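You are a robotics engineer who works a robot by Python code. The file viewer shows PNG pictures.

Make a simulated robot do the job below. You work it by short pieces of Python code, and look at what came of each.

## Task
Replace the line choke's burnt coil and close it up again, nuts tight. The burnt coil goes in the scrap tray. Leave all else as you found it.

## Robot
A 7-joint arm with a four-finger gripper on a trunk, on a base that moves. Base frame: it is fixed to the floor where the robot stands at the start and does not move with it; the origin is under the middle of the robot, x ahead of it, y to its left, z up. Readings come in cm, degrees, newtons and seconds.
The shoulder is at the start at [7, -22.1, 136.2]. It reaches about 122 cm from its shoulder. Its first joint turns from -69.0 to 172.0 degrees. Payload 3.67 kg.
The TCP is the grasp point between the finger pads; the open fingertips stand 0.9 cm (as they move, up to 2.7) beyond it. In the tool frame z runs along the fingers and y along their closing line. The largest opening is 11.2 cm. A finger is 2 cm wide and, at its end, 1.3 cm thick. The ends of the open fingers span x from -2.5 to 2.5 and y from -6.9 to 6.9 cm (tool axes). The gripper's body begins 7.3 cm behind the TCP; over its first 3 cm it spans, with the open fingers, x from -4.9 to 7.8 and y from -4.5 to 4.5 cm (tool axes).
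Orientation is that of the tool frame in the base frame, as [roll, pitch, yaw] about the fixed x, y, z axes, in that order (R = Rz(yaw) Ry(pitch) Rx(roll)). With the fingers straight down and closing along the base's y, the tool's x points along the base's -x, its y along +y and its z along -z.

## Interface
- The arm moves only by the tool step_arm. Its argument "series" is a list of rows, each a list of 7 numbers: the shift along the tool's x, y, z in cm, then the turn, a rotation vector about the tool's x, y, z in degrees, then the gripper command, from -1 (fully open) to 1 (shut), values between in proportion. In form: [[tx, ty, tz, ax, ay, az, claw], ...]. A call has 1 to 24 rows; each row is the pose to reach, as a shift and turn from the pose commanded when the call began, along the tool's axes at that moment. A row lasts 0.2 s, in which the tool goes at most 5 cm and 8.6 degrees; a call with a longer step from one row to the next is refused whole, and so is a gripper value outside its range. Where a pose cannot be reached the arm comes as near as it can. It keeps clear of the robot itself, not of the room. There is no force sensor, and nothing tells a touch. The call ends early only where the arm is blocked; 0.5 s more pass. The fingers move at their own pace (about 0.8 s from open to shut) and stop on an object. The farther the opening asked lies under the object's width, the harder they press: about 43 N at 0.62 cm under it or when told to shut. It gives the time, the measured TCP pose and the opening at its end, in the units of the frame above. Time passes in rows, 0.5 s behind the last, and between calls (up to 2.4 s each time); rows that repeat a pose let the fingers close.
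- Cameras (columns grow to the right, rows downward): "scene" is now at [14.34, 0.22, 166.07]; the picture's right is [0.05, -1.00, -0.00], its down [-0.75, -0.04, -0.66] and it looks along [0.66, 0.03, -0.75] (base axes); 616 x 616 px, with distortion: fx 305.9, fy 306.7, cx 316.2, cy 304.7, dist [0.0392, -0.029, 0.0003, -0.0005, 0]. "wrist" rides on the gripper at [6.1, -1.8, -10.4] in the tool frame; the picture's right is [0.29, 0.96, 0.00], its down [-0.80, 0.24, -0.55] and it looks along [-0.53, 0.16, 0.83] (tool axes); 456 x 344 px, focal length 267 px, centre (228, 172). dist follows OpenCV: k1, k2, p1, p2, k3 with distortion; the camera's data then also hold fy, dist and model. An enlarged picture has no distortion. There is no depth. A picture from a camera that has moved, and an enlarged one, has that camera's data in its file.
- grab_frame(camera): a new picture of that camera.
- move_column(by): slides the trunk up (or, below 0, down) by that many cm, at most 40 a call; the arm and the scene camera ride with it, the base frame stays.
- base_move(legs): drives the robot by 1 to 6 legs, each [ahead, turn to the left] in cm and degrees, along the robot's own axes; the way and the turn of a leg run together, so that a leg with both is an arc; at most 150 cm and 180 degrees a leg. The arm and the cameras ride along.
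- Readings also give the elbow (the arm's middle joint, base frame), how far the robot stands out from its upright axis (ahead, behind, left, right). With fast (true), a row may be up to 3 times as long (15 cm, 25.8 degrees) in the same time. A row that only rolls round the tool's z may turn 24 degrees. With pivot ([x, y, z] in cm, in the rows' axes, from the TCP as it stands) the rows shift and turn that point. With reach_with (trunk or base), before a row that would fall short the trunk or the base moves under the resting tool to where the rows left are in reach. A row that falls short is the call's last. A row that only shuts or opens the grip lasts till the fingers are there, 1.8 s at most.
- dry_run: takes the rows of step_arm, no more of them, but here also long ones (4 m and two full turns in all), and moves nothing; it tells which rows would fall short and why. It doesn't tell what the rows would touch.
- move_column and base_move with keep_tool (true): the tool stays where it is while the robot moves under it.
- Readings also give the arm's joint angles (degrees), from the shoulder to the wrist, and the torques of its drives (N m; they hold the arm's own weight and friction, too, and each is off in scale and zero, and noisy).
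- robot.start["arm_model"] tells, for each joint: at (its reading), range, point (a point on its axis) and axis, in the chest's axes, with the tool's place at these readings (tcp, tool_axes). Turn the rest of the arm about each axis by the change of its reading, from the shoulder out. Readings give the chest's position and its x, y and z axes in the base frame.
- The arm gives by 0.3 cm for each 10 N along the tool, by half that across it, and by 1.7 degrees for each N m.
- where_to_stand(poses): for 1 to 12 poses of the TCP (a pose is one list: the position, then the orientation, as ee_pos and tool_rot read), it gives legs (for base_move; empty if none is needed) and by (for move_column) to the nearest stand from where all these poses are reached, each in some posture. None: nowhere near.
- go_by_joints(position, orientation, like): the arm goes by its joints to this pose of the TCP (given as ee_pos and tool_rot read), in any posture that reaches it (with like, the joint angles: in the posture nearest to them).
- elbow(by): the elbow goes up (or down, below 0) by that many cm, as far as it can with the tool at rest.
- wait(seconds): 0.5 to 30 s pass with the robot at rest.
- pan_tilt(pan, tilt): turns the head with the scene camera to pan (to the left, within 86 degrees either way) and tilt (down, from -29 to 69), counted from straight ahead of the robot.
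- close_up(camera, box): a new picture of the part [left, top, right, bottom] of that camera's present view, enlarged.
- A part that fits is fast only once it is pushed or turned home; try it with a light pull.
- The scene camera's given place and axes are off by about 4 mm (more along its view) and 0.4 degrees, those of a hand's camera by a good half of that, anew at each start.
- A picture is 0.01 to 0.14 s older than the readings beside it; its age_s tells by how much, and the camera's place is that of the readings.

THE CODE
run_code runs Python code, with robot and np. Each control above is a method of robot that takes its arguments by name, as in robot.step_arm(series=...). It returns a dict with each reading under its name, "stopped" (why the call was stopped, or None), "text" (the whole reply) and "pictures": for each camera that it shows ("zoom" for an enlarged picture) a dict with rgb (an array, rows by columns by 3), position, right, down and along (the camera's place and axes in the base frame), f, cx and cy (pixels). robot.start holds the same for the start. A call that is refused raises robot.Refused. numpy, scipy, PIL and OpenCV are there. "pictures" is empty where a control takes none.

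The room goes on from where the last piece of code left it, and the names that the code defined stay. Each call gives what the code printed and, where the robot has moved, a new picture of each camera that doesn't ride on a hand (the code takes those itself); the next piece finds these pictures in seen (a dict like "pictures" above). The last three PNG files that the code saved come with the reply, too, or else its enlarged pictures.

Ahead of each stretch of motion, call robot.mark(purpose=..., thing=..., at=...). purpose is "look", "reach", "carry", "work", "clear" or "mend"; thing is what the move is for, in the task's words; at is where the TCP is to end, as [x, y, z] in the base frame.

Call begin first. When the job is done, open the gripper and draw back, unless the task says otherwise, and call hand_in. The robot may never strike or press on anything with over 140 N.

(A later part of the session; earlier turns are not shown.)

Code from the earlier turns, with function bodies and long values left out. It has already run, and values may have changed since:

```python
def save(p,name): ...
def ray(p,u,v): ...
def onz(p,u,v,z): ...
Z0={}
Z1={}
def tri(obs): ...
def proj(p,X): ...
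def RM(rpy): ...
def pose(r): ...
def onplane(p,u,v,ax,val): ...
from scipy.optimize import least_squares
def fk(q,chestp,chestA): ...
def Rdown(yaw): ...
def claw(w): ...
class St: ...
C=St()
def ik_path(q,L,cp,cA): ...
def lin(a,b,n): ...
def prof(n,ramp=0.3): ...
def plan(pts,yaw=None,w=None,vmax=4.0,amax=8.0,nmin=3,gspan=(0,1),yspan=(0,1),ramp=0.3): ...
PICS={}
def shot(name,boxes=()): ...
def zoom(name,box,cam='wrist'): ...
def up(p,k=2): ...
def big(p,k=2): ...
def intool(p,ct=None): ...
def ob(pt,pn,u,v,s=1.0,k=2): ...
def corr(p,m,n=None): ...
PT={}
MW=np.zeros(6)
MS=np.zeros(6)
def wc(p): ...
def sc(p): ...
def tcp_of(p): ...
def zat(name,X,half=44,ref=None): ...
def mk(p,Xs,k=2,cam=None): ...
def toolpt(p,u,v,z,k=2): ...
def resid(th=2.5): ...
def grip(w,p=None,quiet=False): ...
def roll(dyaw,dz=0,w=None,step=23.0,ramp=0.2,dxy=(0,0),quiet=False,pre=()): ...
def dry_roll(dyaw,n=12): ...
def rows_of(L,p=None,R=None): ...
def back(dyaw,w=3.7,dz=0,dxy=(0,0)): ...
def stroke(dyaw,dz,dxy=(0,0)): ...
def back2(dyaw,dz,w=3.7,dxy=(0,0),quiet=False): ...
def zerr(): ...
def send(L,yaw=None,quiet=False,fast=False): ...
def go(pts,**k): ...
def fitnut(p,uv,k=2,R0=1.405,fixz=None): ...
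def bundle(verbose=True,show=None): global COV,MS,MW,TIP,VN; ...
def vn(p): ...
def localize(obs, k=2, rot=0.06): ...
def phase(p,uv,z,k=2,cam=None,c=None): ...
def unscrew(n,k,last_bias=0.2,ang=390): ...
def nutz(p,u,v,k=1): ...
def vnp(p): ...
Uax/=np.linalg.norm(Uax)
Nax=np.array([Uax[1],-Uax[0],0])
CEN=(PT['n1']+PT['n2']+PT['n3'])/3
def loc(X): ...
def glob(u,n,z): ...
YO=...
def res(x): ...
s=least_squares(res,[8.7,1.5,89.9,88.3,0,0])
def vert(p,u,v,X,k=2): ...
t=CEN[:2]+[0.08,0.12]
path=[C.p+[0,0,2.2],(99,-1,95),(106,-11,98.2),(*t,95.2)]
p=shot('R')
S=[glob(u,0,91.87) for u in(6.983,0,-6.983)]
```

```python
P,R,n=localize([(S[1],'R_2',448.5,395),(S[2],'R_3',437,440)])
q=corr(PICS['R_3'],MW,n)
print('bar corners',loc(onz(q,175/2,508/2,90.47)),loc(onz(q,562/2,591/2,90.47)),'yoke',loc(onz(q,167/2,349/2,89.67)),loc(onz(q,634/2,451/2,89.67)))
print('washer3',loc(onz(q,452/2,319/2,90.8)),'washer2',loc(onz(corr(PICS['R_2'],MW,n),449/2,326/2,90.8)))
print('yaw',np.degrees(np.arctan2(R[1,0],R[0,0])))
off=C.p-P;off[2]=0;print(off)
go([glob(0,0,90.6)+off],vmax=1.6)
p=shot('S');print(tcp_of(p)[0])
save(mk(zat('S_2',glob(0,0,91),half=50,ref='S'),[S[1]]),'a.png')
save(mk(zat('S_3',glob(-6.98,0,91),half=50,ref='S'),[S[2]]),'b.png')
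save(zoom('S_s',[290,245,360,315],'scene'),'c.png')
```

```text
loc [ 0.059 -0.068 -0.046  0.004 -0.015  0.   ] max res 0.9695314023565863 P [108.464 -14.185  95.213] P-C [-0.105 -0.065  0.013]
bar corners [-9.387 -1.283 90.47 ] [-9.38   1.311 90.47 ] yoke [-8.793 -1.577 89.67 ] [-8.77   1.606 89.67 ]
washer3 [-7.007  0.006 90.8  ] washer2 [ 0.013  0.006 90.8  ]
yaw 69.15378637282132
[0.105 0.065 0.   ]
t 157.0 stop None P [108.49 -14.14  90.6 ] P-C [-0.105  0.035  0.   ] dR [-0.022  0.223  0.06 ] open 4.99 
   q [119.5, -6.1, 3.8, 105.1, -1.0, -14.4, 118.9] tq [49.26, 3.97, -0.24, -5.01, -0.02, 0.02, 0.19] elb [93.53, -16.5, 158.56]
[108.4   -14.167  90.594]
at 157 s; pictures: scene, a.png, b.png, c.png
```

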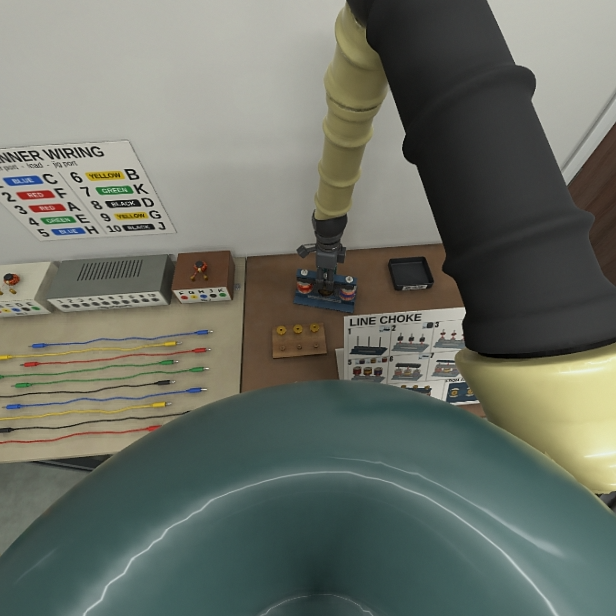

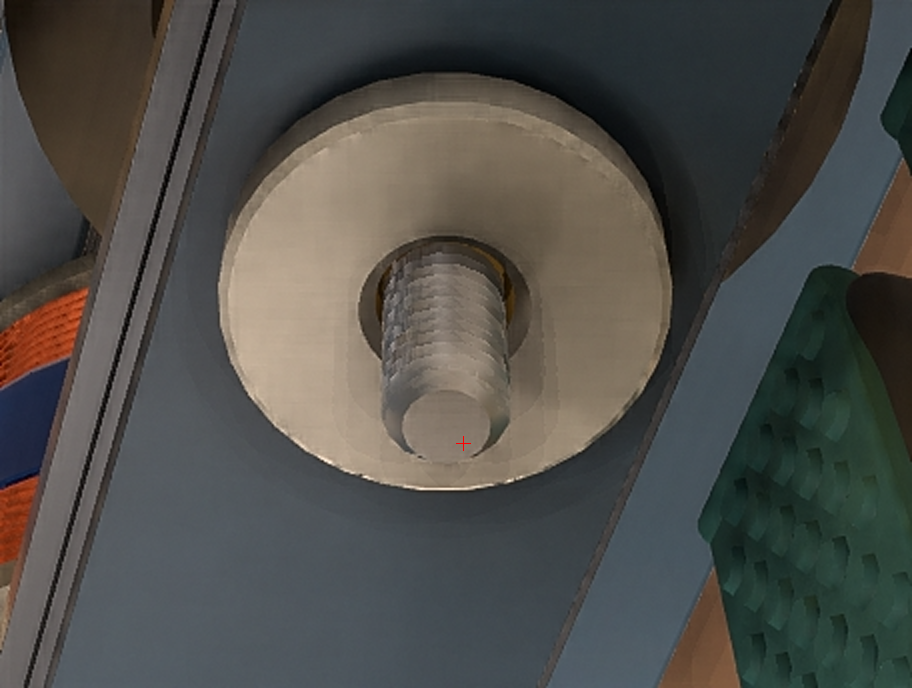

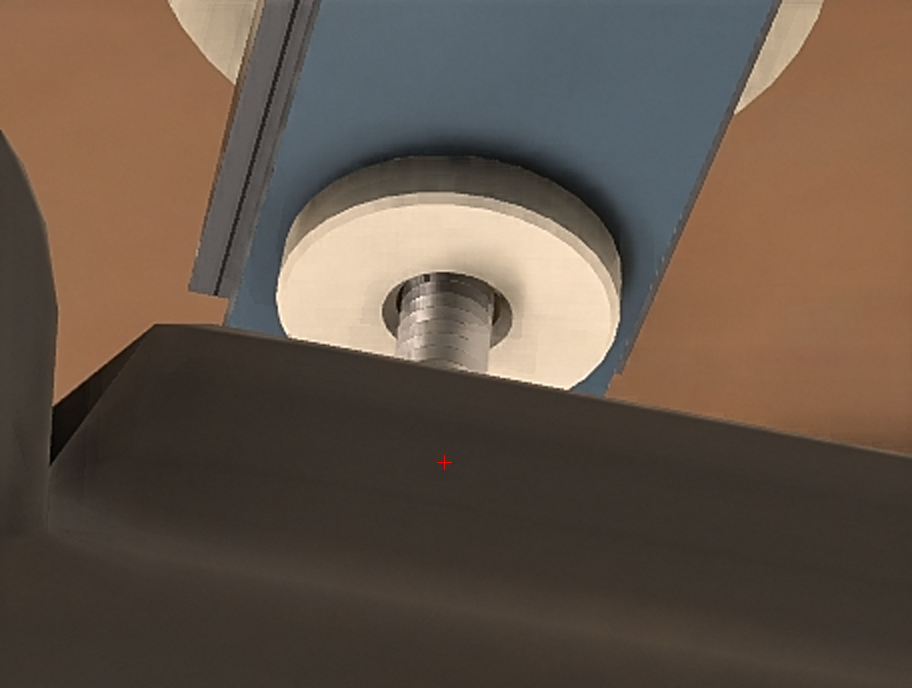

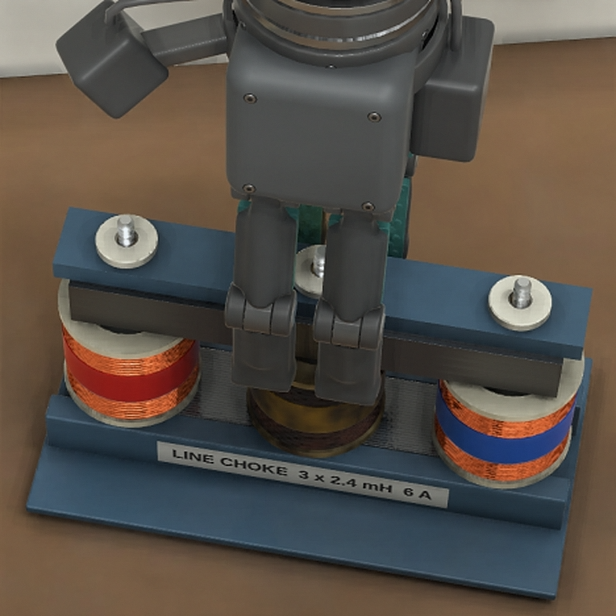

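```python
P,R,n=localize([(S[1],'S_2',446,426),(glob(0.013,0.006,90.8),'S_2',444,304),(glob(-7.007,0.006,90.8),'S_3',447,312)])
d=glob(0,0,0)-P;d[2]=0;print(d,loc(P))
robot.mark(purpose='carry',thing='yoke with clamp bar and washers',at=[117.8,-17.8,83.2])
p1=C.p+d*0.8
send([(p1,C.R,claw(3.5)),(p1,C.R,claw(3.0)),(p1,C.R,1.0)])
shot('S1');zoom('S1_2',PICS['S_2']['box']);zoom('S1_3',PICS['S_3']['box'])
GRASP_C=C.p.copy()
go([C.p+[0,0,1.0]],vmax=0.35)
p=shot('T');print(tcp_of(p)[0])
a=zoom('T_2',PICS['S_2']['box']);b_=zoom('T_3',PICS['S_3']['box'])
save(np.vstack([np.hstack([PICS['S1_2']['rgb'],PICS['S1_3']['rgb']]),np.hstack([a['rgb'],b_['rgb']])]),'a.png')
save(zoom('T_s',[290,245,360,315],'scene'),'c.png')
```

```text
loc [ 0.071 -0.093 -0.004  0.004 -0.016  0.012] max res 1.3308526764331086 P [108.476 -14.26   90.589] P-C [-0.119 -0.085 -0.011]
[0.014 0.02  0.   ] [-0.023 -0.006 90.589]
t 158.8 stop None P [108.44 -14.16  90.6 ] P-C [-0.166 -0.001  0.   ] dR [-0.022  0.223  0.06 ] open 3.23 
   q [119.5, -6.0, 3.8, 105.1, -0.9, -14.4, 118.9] tq [48.28, 3.18, -0.72, -5.39, 0.0, 0.17, 0.24] elb [93.53, -16.5, 158.56]
t 160.1 stop None P [108.47 -14.27  91.76] P-C [-0.136 -0.111  0.16 ] dR [-0.058  0.129  0.06 ] open 3.23 
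   q [120.7, -6.1, 3.8, 105.7, -0.6, -14.8, 118.7] tq [53.85, 3.84, -0.18, -7.27, 0.03, 0.07, 0.24] elb [93.0, -16.55, 159.28]
[108.581 -14.298  91.807]
at 160 s; pictures: scene, a.png, c.png
```

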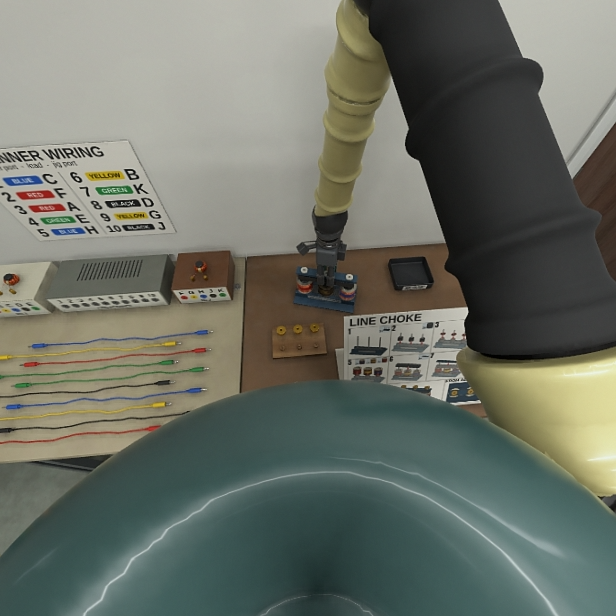

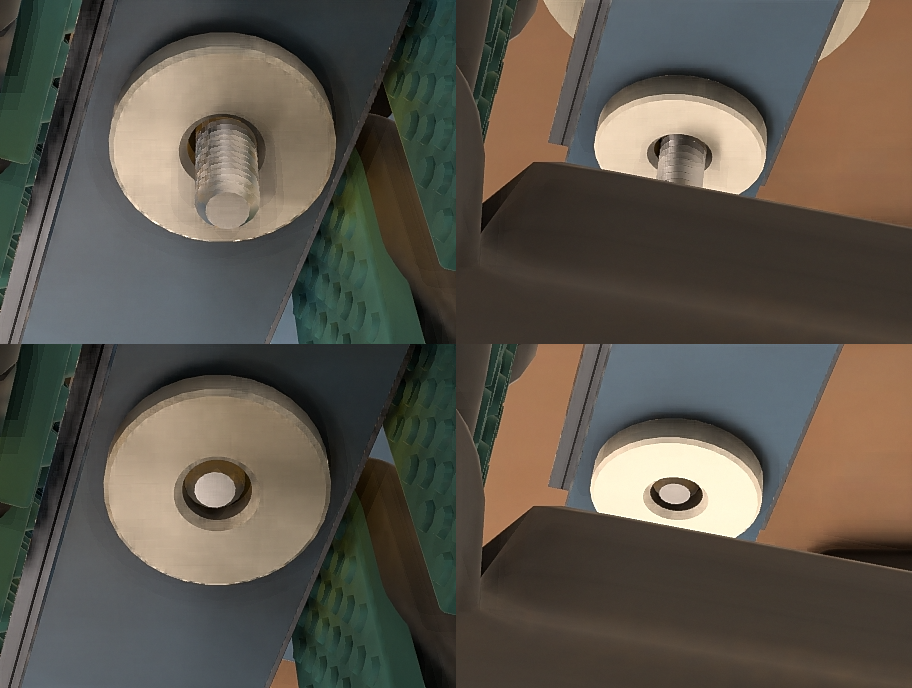

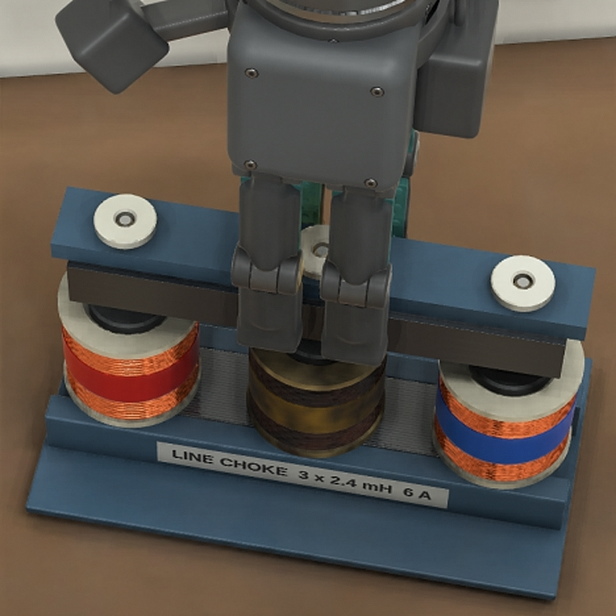

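```python
for zb in (81.2,81.3):
    q=vnp(PICS['C_peg']);X=onz(q,100/2,116/2,zb)
    # bottom edge of the same face: plane through the top edge, vertical
    X2=onz(q,800/2,106/2,zb);e=(X2-X)/np.linalg.norm(X2-X);nn=np.cross(e,[0,0,1])
    for u,v in((100,71),(800,61)):
        o,d=ray(q,u/2,v/2);print(zb,o+d*((X-o)@nn)/(d@nn))
print(vert(PICS['J_F3'],517+3,272,PT['qF3']))
print(tri([(vnp(PICS['B_peg']),742/2,270/2),(vnp(PICS['R']) ,212/2,103/2)]))
print(tri([(vnp(PICS['B_peg']),733/2,287/2),(vnp(PICS['R']) ,205/2,106/2),(vnp(Z1['board']),400,199)]))
save(zoom('T_b',[300,270,380,350],'scene'),'a.png')
```

```text
81.2 [98.817  3.506 80.234]
81.2 [98.204 -4.761 80.238]
81.3 [98.875  3.398 80.338]
81.3 [98.264 -4.833 80.342]
[90.168 -7.794 81.346]
(array([ 97.501, -11.341,  80.051]), array([0.083, 0.083]))
(array([ 97.649, -11.384,  81.152]), array([0.139, 0.123, 0.056]))
at 160 s; pictures: a.png
```

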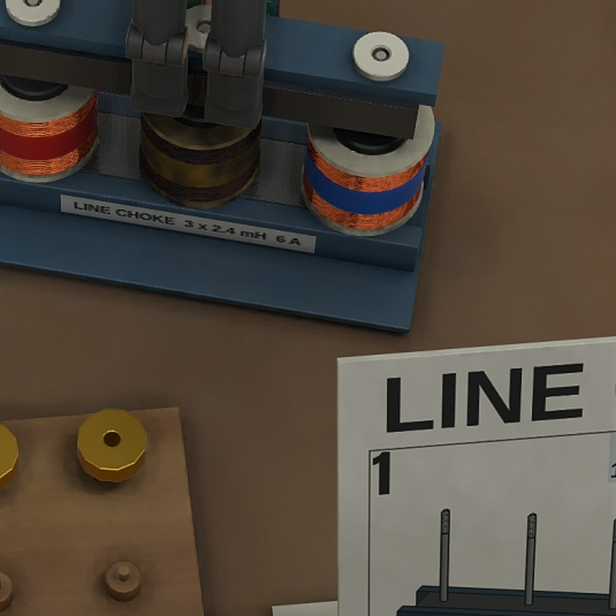

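```python
off=C.p-glob(0,0,C.p[2]);print(off)
path=[glob(0,0,94.0)+off,glob(0,0,95.6)+off,glob(0,3,96.6)+off,glob(0,9,93)+off,glob(0,10.2,87)+off,glob(0,10.2,83.5)+off]
L,Y=plan(path,vmax=1.9,ramp=0.25);print(len(L));print(np.array([loc(l[0]-off) for l in L]))
```

```text
[0.116 0.081 0.   ]
22
[[ 0.     0.    91.78 ]
 [ 0.     0.    92.252]
 [ 0.     0.    92.954]
 [ 0.     0.    93.8  ]
 [ 0.     0.    94.749]
 [ 0.     0.    95.571]
 [ 0.     0.582 96.096]
 [ 0.     1.943 96.49 ]
 [ 0.     3.304 96.582]
 [ 0.     4.824 96.164]
 [ 0.     6.489 95.328]
 [ 0.     7.968 94.257]
 [-0.     8.931 93.137]
 [ 0.     9.405 91.903]
 [-0.     9.797 90.363]
 [-0.    10.075 88.727]
 [ 0.    10.198 87.213]
 [-0.    10.2   85.961]
 [-0.    10.2   84.925]
 [-0.    10.2   84.153]
 [-0.    10.2   83.674]
 [-0.    10.2   83.5  ]]
at 160 s; pictures: none, as the robot has not moved
```

```python
go(path,vmax=1.9,ramp=0.25)
p=shot('V');print(tcp_of(p)[0])
a=zoom('V_2',PICS['S_2']['box']);b_=zoom('V_3',PICS['S_3']['box'])
save(np.vstack([np.hstack([PICS['T_2']['rgb'],PICS['T_3']['rgb']]),np.hstack([a['rgb'],b_['rgb']])]),'a.png')
save(up(p),'b.png')
save(zoom('V_s',[285,235,365,315],'scene'),'c.png')
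```

```text
t 165.5 stop None P [118.04 -17.95  83.82] P-C [-0.091 -0.142  0.32 ] dR [-0.058  0.129  0.06 ] open 3.23 
   q [108.6, -2.2, 2.1, 87.0, -3.4, -21.7, 116.9] tq [60.25, 1.81, 0.27, -9.6, 0.07, -0.08, 0.18] elb [96.83, -19.85, 149.23]
[118.054 -17.948  83.619]
at 166 s; pictures: scene, a.png, b.png, c.png
```

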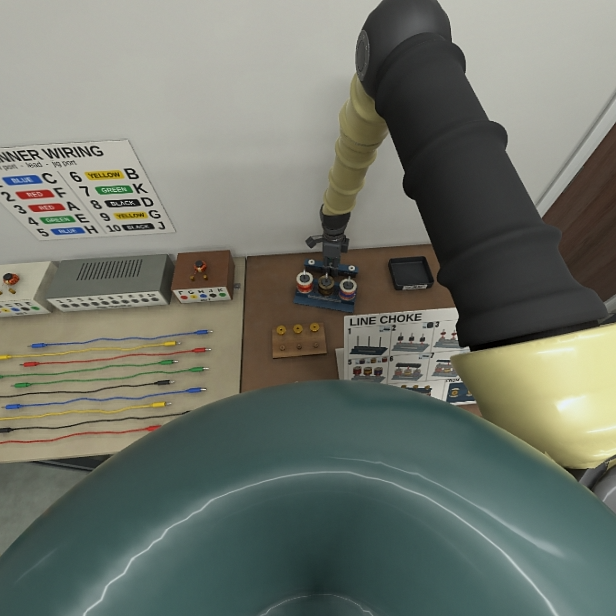

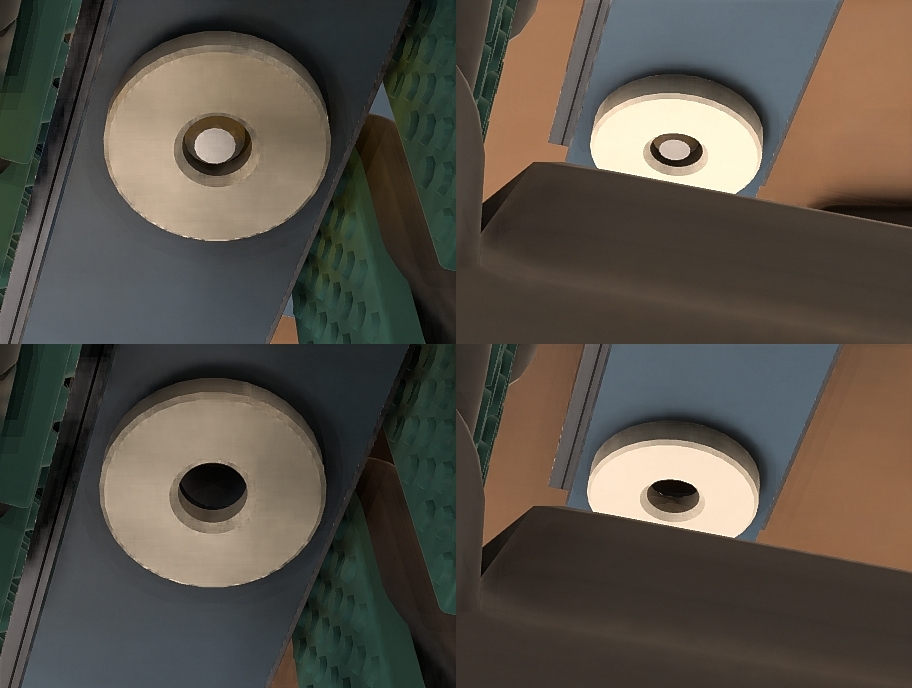

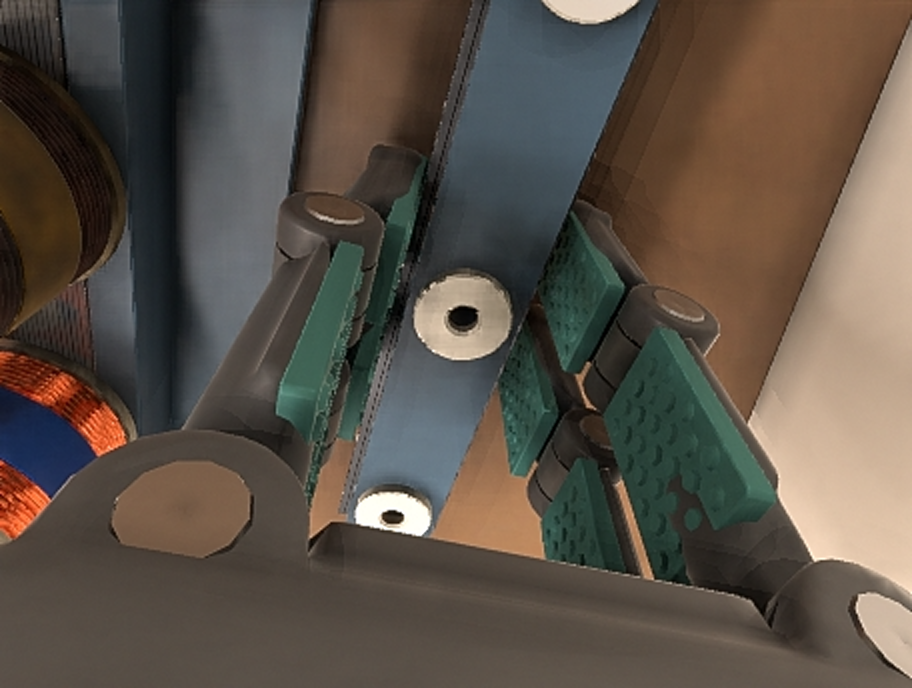

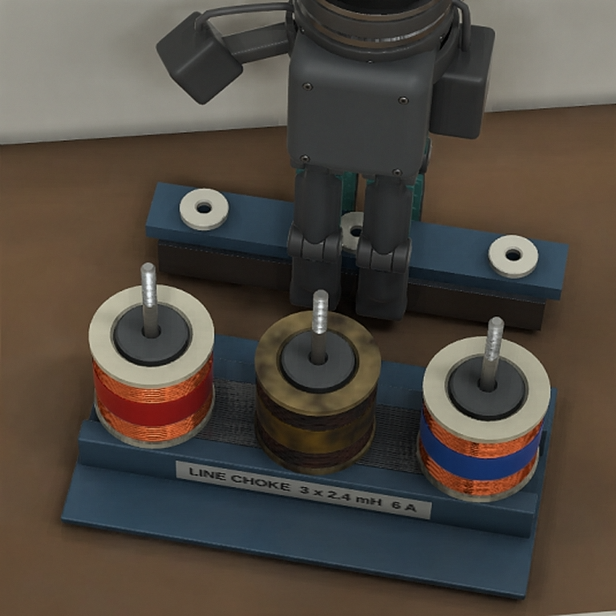

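```python
go([C.p+[0,0,-0.72]],vmax=0.25);print(zerr())
a=zoom('W_2',PICS['S_2']['box']);b_=zoom('W_3',PICS['S_3']['box'])
save(np.vstack([np.hstack([PICS['V_2']['rgb'],PICS['V_3']['rgb']]),np.hstack([a['rgb'],b_['rgb']])]),'a.png')
save(zoom('W_s',[285,235,365,315],'scene'),'c.png')
```

```text
t 166.9 stop None P [117.98 -17.84  83.16] P-C [-0.151 -0.032  0.38 ] dR [-0.08   0.352  0.059] open 3.23 
   q [108.0, -2.4, 2.1, 86.4, -3.3, -22.0, 116.8] tq [53.86, 6.11, 2.11, -7.98, 0.07, 0.94, -0.04] elb [97.03, -19.64, 148.53]
0.379140732520753
at 167 s; pictures: scene, a.png, c.png
```

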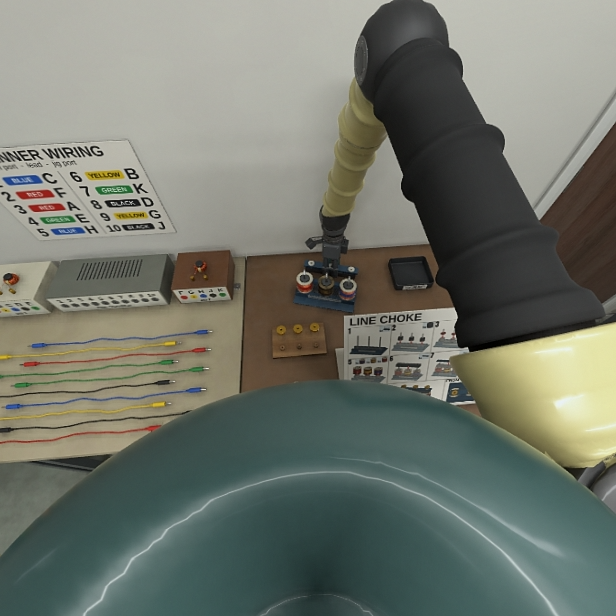

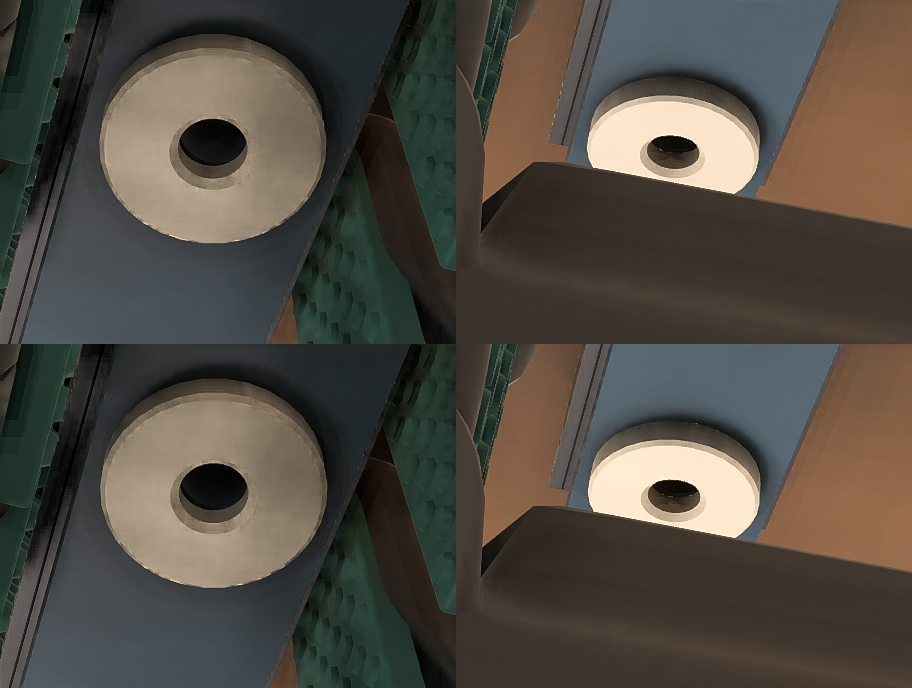

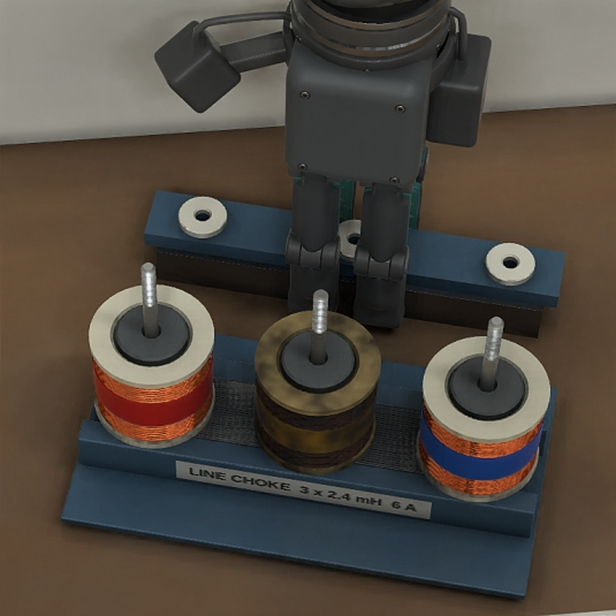

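```python
STACK_C=C.p.copy();STACK_P=C.P.copy()
robot.mark(purpose='clear',thing='yoke with clamp bar and washers',at=[118,-17.8,88])
send([(C.p+[0,0,0.2],C.R,claw(3.6)),(C.p+[0,0,0.3],C.R,claw(4.8)),(C.p+[0,0,0.3],C.R,claw(4.8))])
shot('X');zoom('X_2',PICS['S_2']['box']);zoom('X_3',PICS['S_3']['box'])
robot.mark(purpose='reach',thing='burnt coil',at=[108.5,-14.2,86.8])
off=np.array([0.11,0.07,0])
path=[C.p+[0,0,4],glob(0,9.6,93)+off,glob(0,5,96.3)+off,glob(0,0,94.6)+off]
go(path,w=6.6,gspan=(0.35,0.9),vmax=3,ramp=0.25)
p=shot('Y');print(tcp_of(p)[0])
save(mk(p,S),'a.png')
save(mk(zat('Y_2',glob(0,0,88.5),half=70,ref='Y'),[S[1],glob(0,0,87.8)]),'b.png')
save(zoom('Y_s',[285,235,365,315],'scene'),'c.png')
```

```text
t 168.2 stop None P [118.19 -17.86  83.2 ] P-C [ 0.059 -0.052  0.12 ] dR [-0.058  0.129  0.06 ] open 4.8 
   q [108.1, -2.4, 2.0, 86.4, -3.2, -21.7, 116.8] tq [53.59, 1.92, 0.02, -7.25, 0.12, -0.13, 0.19] elb [97.37, -19.85, 148.53]
t 170.8 stop None P [108.4  -14.3   94.76] P-C [-0.2  -0.13  0.16] dR [0.036 0.093 0.06 ] open 6.62 
   q [123.7, -5.8, 4.1, 107.2, -0.4, -16.3, 118.5] tq [47.84, 4.6, -0.34, -6.22, 0.03, -0.12, 0.21] elb [91.51, -16.42, 162.01]
[108.309 -14.318  94.683]
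at 171 s; pictures: scene, a.png, b.png, c.png
```

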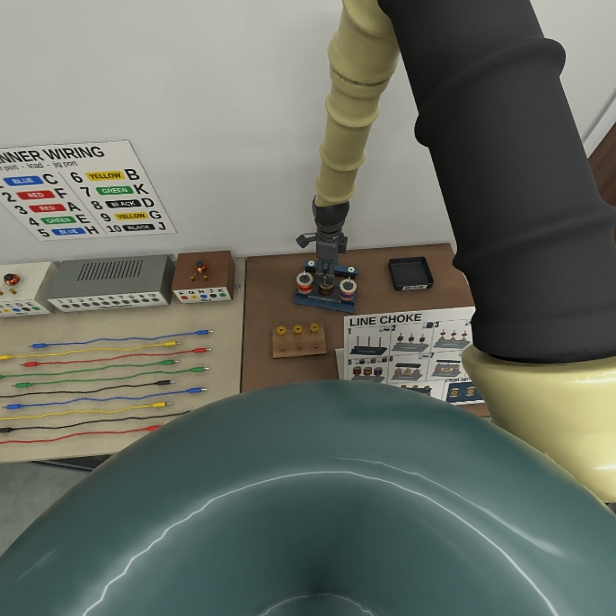

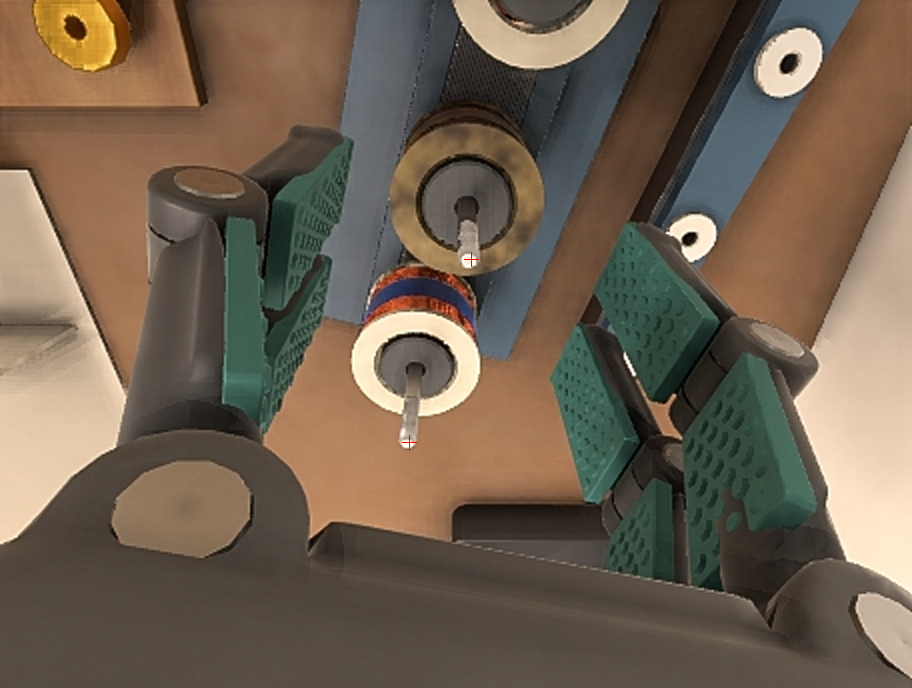

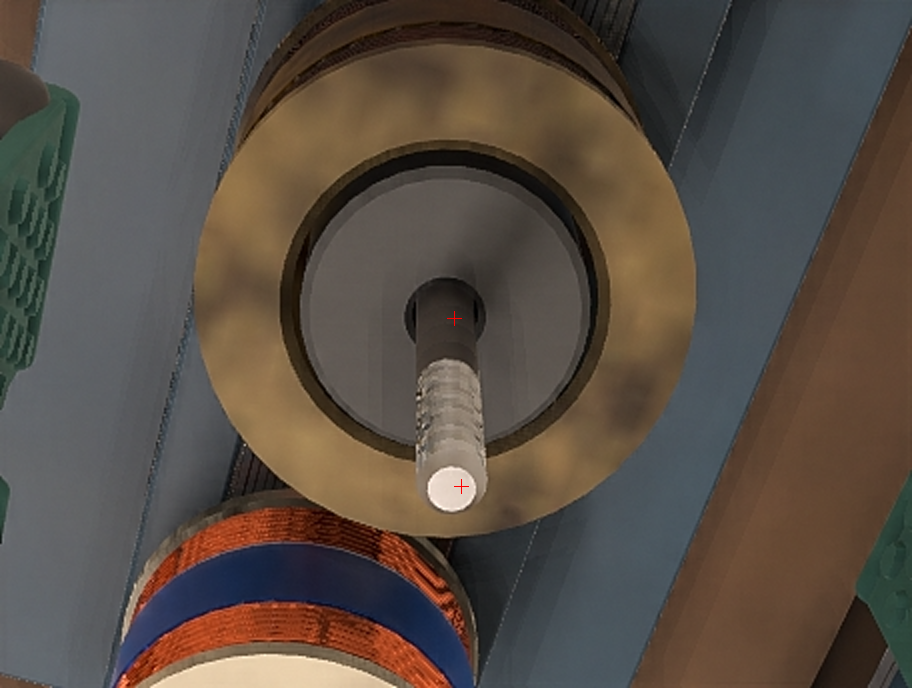

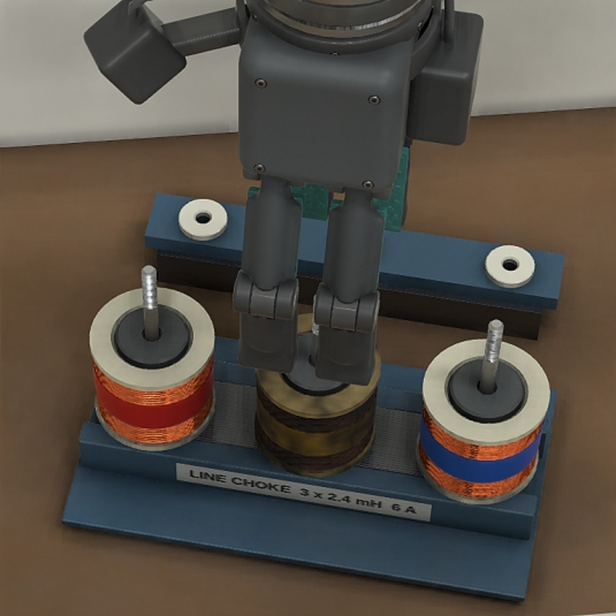

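```python
z3=zat('Y_3',glob(-6.98,0,87.8),half=70,ref='Y');save(mk(z3,[S[2]]),'a.png')
def circ(q,uv,z,k=2):
    V=np.array([onz(q,u/k,v/k,z) for u,v in uv])[:,:2]
    s=least_squares(lambda x:np.linalg.norm(V-x[:2],axis=1)-x[2],[*V.mean(0),1.]);return s.x
P,R,n=localize([(S[1],'Y_2',451,489),(S[2],'Y',408,442)])
q=corr(PICS['Y_2'],MW,n)
for z in (87.2,87.5,87.8):
    for nm,uv in dict(out=[(194,290),(696,290),(445,43),(450,538)],hole=[(279,300),(610,300),(445,140),(445,459)],core=[(301,305),(590,305),(445,166),(445,446)]).items():
        c=circ(q,uv,z);print(z,nm,loc(np.r_[c[:2],z]),c[2])
```

```text
loc [ 0.08   0.014  0.006 -0.    -0.013  0.006] max res 1.1487801426454964 P [108.392 -14.304  94.689] P-C [-0.208 -0.134  0.089]
87.2 out [-0.098  0.024 87.2  ] 2.642144021686391
87.2 hole [-0.07   0.012 87.2  ] 1.7247456978761098
87.2 core [-0.115  0.037 87.2  ] 1.5139754519047934
87.5 out [-0.   -0.01 87.5 ] 2.5976449184130144
87.5 hole [ 0.027 -0.021 87.5  ] 1.6956974566366523
87.5 core [-0.017  0.004 87.5  ] 1.4884770122152315
87.8 out [ 0.097 -0.043 87.8  ] 2.553145815140536
87.8 hole [ 0.124 -0.054 87.8  ] 1.6666492153976753
87.8 core [ 0.081 -0.03  87.8  ] 1.4629785725259243
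at 171 s; pictures: a.png
```

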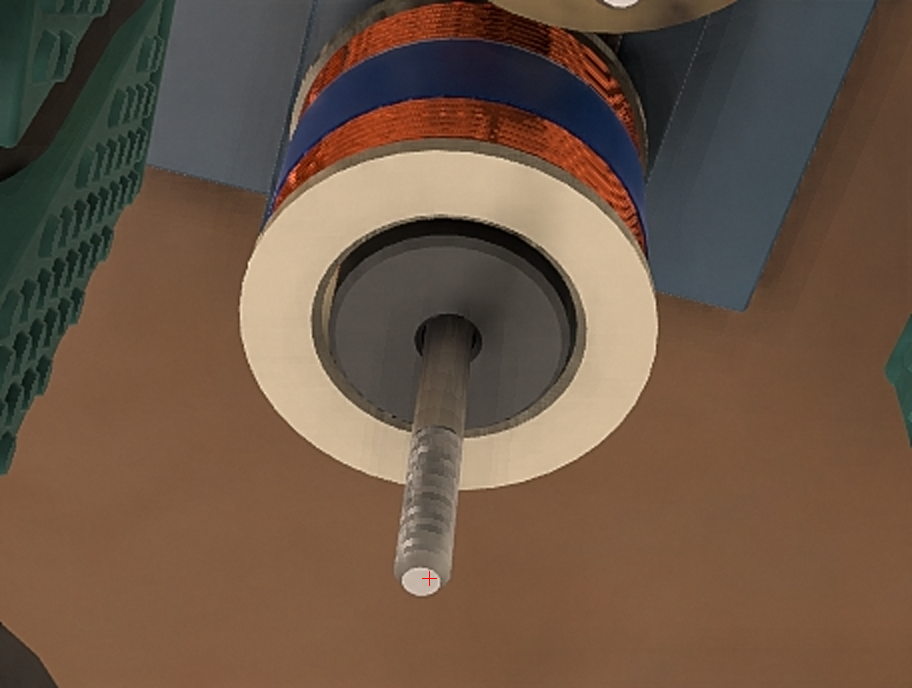

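```python
zt=tri([(vnp(Z0['tray']),135,225),(vnp(Z1['tray']),144,203)])[0];print(zt,tri([(vnp(Z0['tray']),320,238),(vnp(Z1['tray']),352,188)])[0])
TR=np.array([onz(vnp(Z1['tray']),u,v,zt[2]) for u,v in[(141,200),(354,185),(412,343),(185,367)]]);print(TR,TR.mean(0),np.linalg.norm(TR-np.roll(TR,1,0),axis=1))
e=TR[0]-TR[1]+TR[3]-TR[2];print(np.degrees(np.arctan2(e[1],e[0])))
off=np.array([0.16,0.11,-0.03])
go([glob(0,0,86.5)+off],vmax=2.0)
p=shot('Z');print(tcp_of(p)[0])
save(mk(zat('Z_2',glob(0,0,88.5),half=100,ref='Z'),[S[1],glob(0,0,87.5)]),'a.png')
save(zoom('Z_s',[285,235,365,315],'scene'),'c.png')
```

```text
[117.763 -38.749  83.169] [116.474 -50.973  83.561]
[[118.03  -38.702  83.169]
 [116.97  -51.345  83.169]
 [105.388 -50.398  83.169]
 [105.983 -37.542  83.169]] [111.593 -44.497  83.169] [12.102 12.687 11.62  12.87 ]
86.28612611548806
t 172.5 stop None P [108.61 -14.22  86.59] P-C [-0.04 -0.09  0.12] dR [ 0.036  0.093 -0.04 ] open 6.62 
   q [115.3, -6.3, 3.3, 102.7, -0.9, -12.4, 119.0] tq [49.68, 3.53, -0.01, -4.37, 0.01, 0.03, 0.18] elb [94.71, -16.14, 154.91]
[108.563 -14.189  86.567]
at 172 s; pictures: scene, a.png, c.png
```

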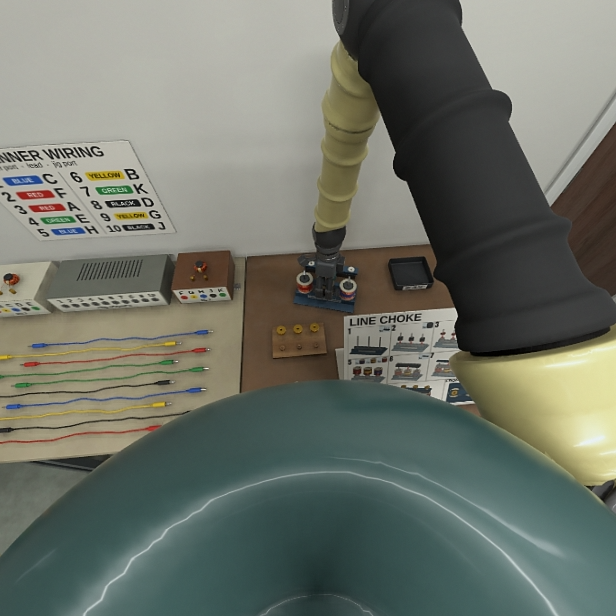

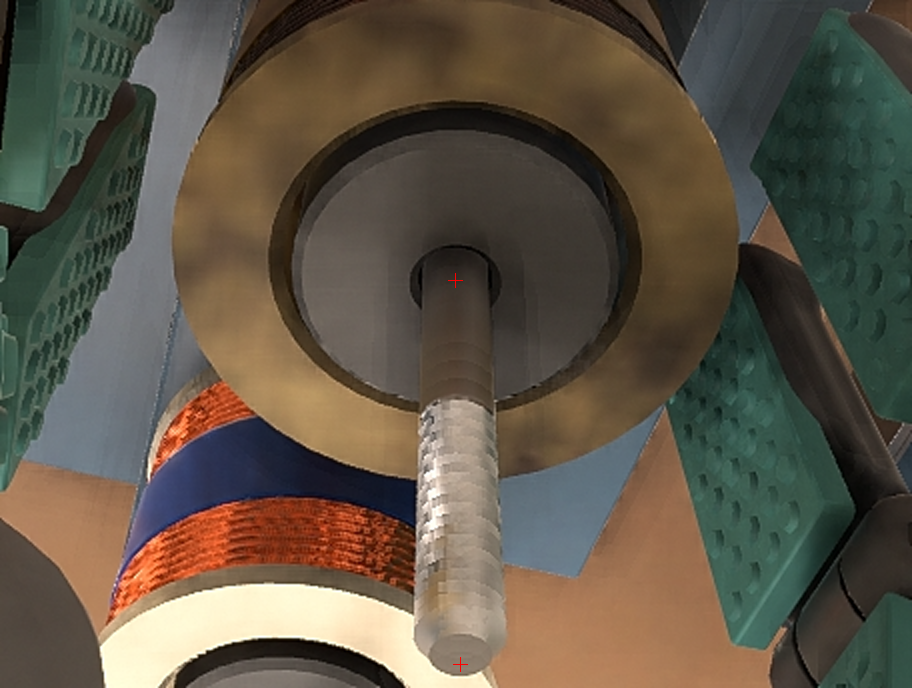

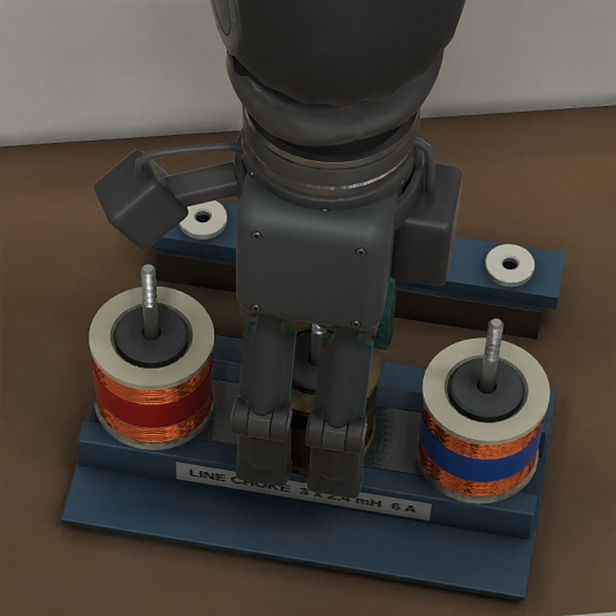

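```python
P,R,n=localize([(S[1],'Z_2',460,654),(glob(0,0,87.55),'Z_2',455,278)])
d=glob(0,0,0)-P;d[2]=0;print(d)
robot.mark(purpose='carry',thing='burnt coil',at=[111.6,-44.5,83.6])
p1=C.p+d*0.8
send([(p1,C.R,claw(5.3)),(p1,C.R,claw(4.8)),(p1,C.R,claw(4.2))])
shot('Z1');COIL_C=C.p.copy();COIL_P=P+d*0.8
save(big(zoom('Z1_2',PICS['Z_2']['box'])),'a.png')
go([C.p+[0,0,2.5]],vmax=0.8)
p=shot('Z2');print(tcp_of(p)[0])
save(big(zoom('Z2_2',PICS['Z_2']['box'])),'b.png')
save(zoom('Z_s',[285,235,365,315],'scene'),'c.png')
```

```text
loc [-0.    -0.033  0.046 -0.005  0.     0.   ] max res 0.6620961138181237 P [108.563 -14.223  86.614] P-C [-0.087 -0.093  0.144]
[-0.073 -0.017  0.   ]
t 173.8 stop None P [108.56 -14.23  86.56] P-C [-0.031 -0.086  0.09 ] dR [ 0.223  0.022 -0.04 ] open 4.92 
   q [115.2, -6.2, 3.3, 102.8, -0.9, -12.3, 118.9] tq [49.34, 3.83, -0.38, -5.07, 0.02, 0.23, 0.18] elb [94.87, -16.18, 154.74]
t 174.9 stop None P [108.46 -14.2   89.09] P-C [-0.131 -0.056  0.12 ] dR [ 0.223  0.022 -0.04 ] open 4.92 
   q [117.9, -6.2, 3.6, 104.3, -0.4, -13.4, 118.5] tq [49.74, 2.98, -0.03, -5.49, 0.09, -0.09, 0.25] elb [94.04, -16.32, 157.4]
[108.52  -14.175  89.204]
at 175 s; pictures: scene, a.png, b.png, c.png
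```

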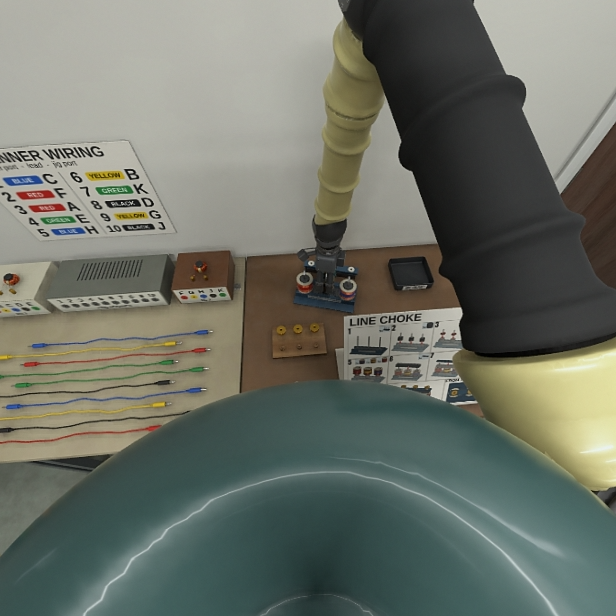

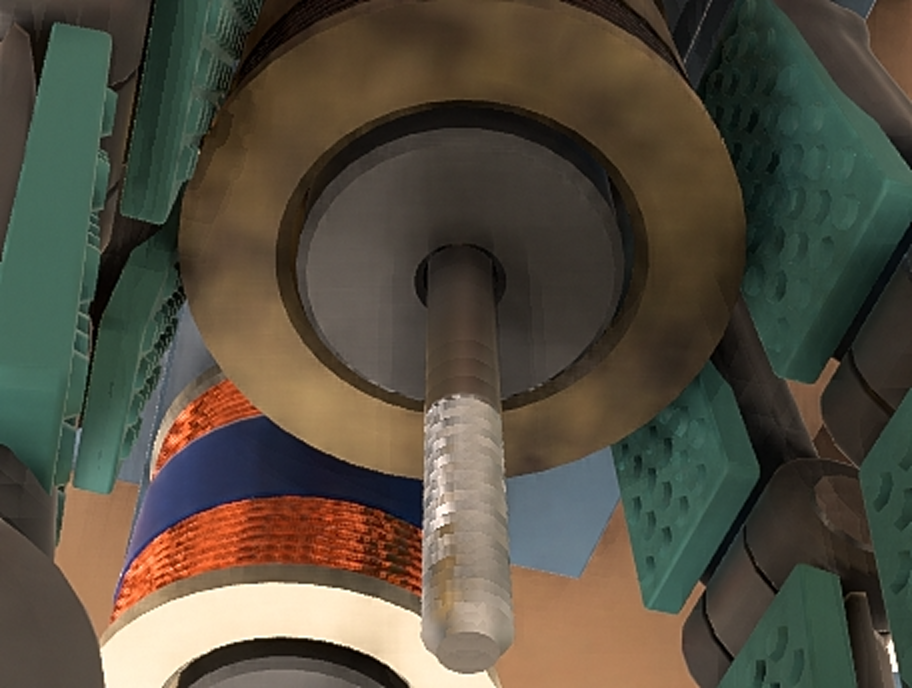

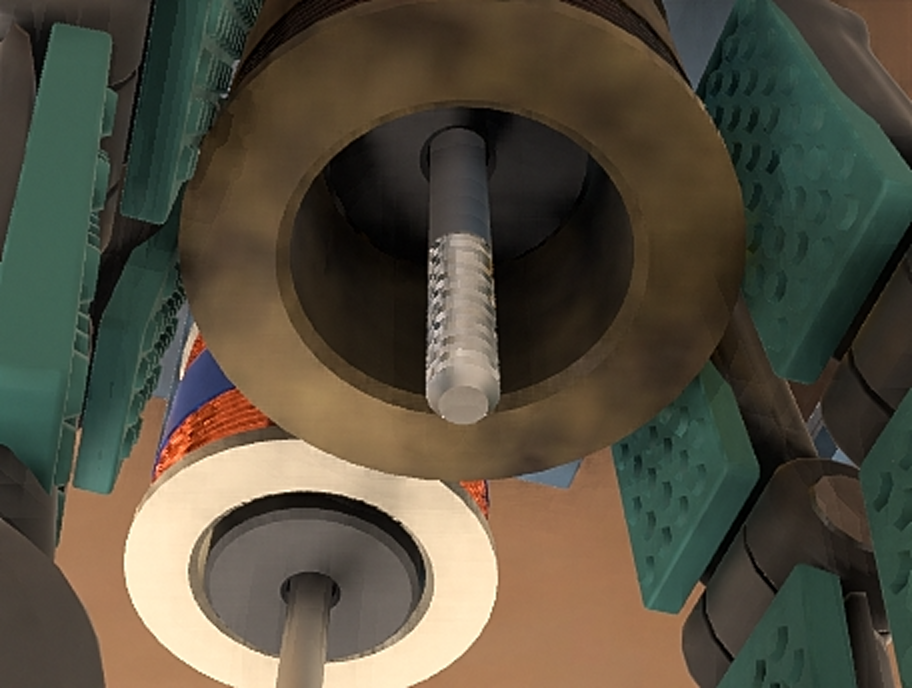

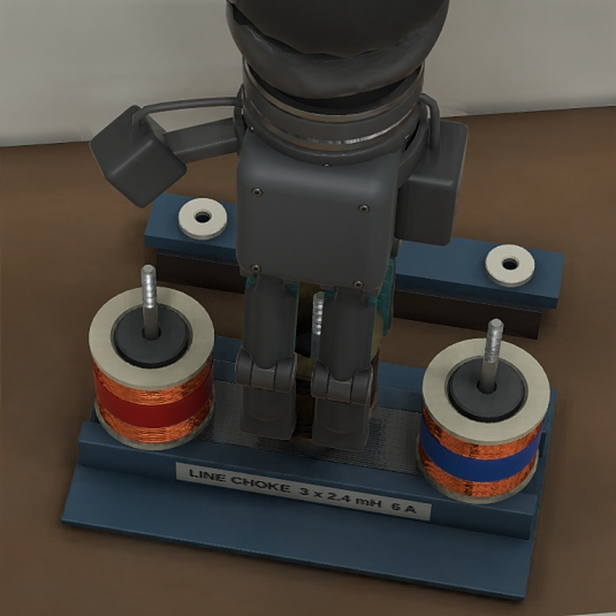

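```python
tc=TR.mean(0)
path=[C.p+[0,0,4.5],C.p+[0,0,6.9],(109.2,-20,97.5),(111,-38,94.5),(tc[0],tc[1],88),(tc[0],tc[1],84.1)]
kw=dict(yaw=86.3,yspan=(0.3,0.8),vmax=4,ramp=0.22)
L,Y=plan(path,**kw);print(len(L));print(np.array([l[0] for l in L]))
assert len(L)<=24
go(path,**kw)
p=shot('a1');print(tcp_of(p)[0]);save(up(p),'a.png')
save(zoom('a1_s',[370,225,450,305],'scene'),'b.png')
save(zoom('a1_c',[285,245,365,325],'scene'),'c.png')
```

```text
21
[[108.591 -14.144  89.377]
 [108.591 -14.144  90.426]
 [108.591 -14.144  91.91 ]
 [108.591 -14.144  93.561]
 [108.591 -14.144  95.228]
 [108.62  -14.417  96.276]
 [108.826 -16.391  97.041]
 [109.115 -19.176  97.47 ]
 [109.4   -21.959  97.433]
 [109.749 -25.386  97.119]
 [110.13  -29.16   96.593]
 [110.503 -32.893  95.901]
 [110.828 -36.198  95.092]
 [111.072 -38.768  94.162]
 [111.299 -41.24   92.572]
 [111.49  -43.346  90.514]
 [111.589 -44.449  88.442]
 [111.593 -44.497  86.73 ]
 [111.593 -44.497  85.348]
 [111.593 -44.497  84.437]
 [111.593 -44.497  84.1  ]]
t 179.5 stop None P [111.57 -44.46  84.21] P-C [-0.023  0.037  0.11 ] dR [0.006 0.1   0.2  ] open 4.92 
   q [111.9, 22.5, -2.0, 91.8, -19.2, -19.5, 90.1] tq [48.68, -5.2, 0.82, -6.02, 0.0, -0.21, 0.22] elb [92.31, -42.09, 150.79]
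[111.545 -44.353  84.384]
at 180 s; pictures: scene, a.png, b.png, c.png
```

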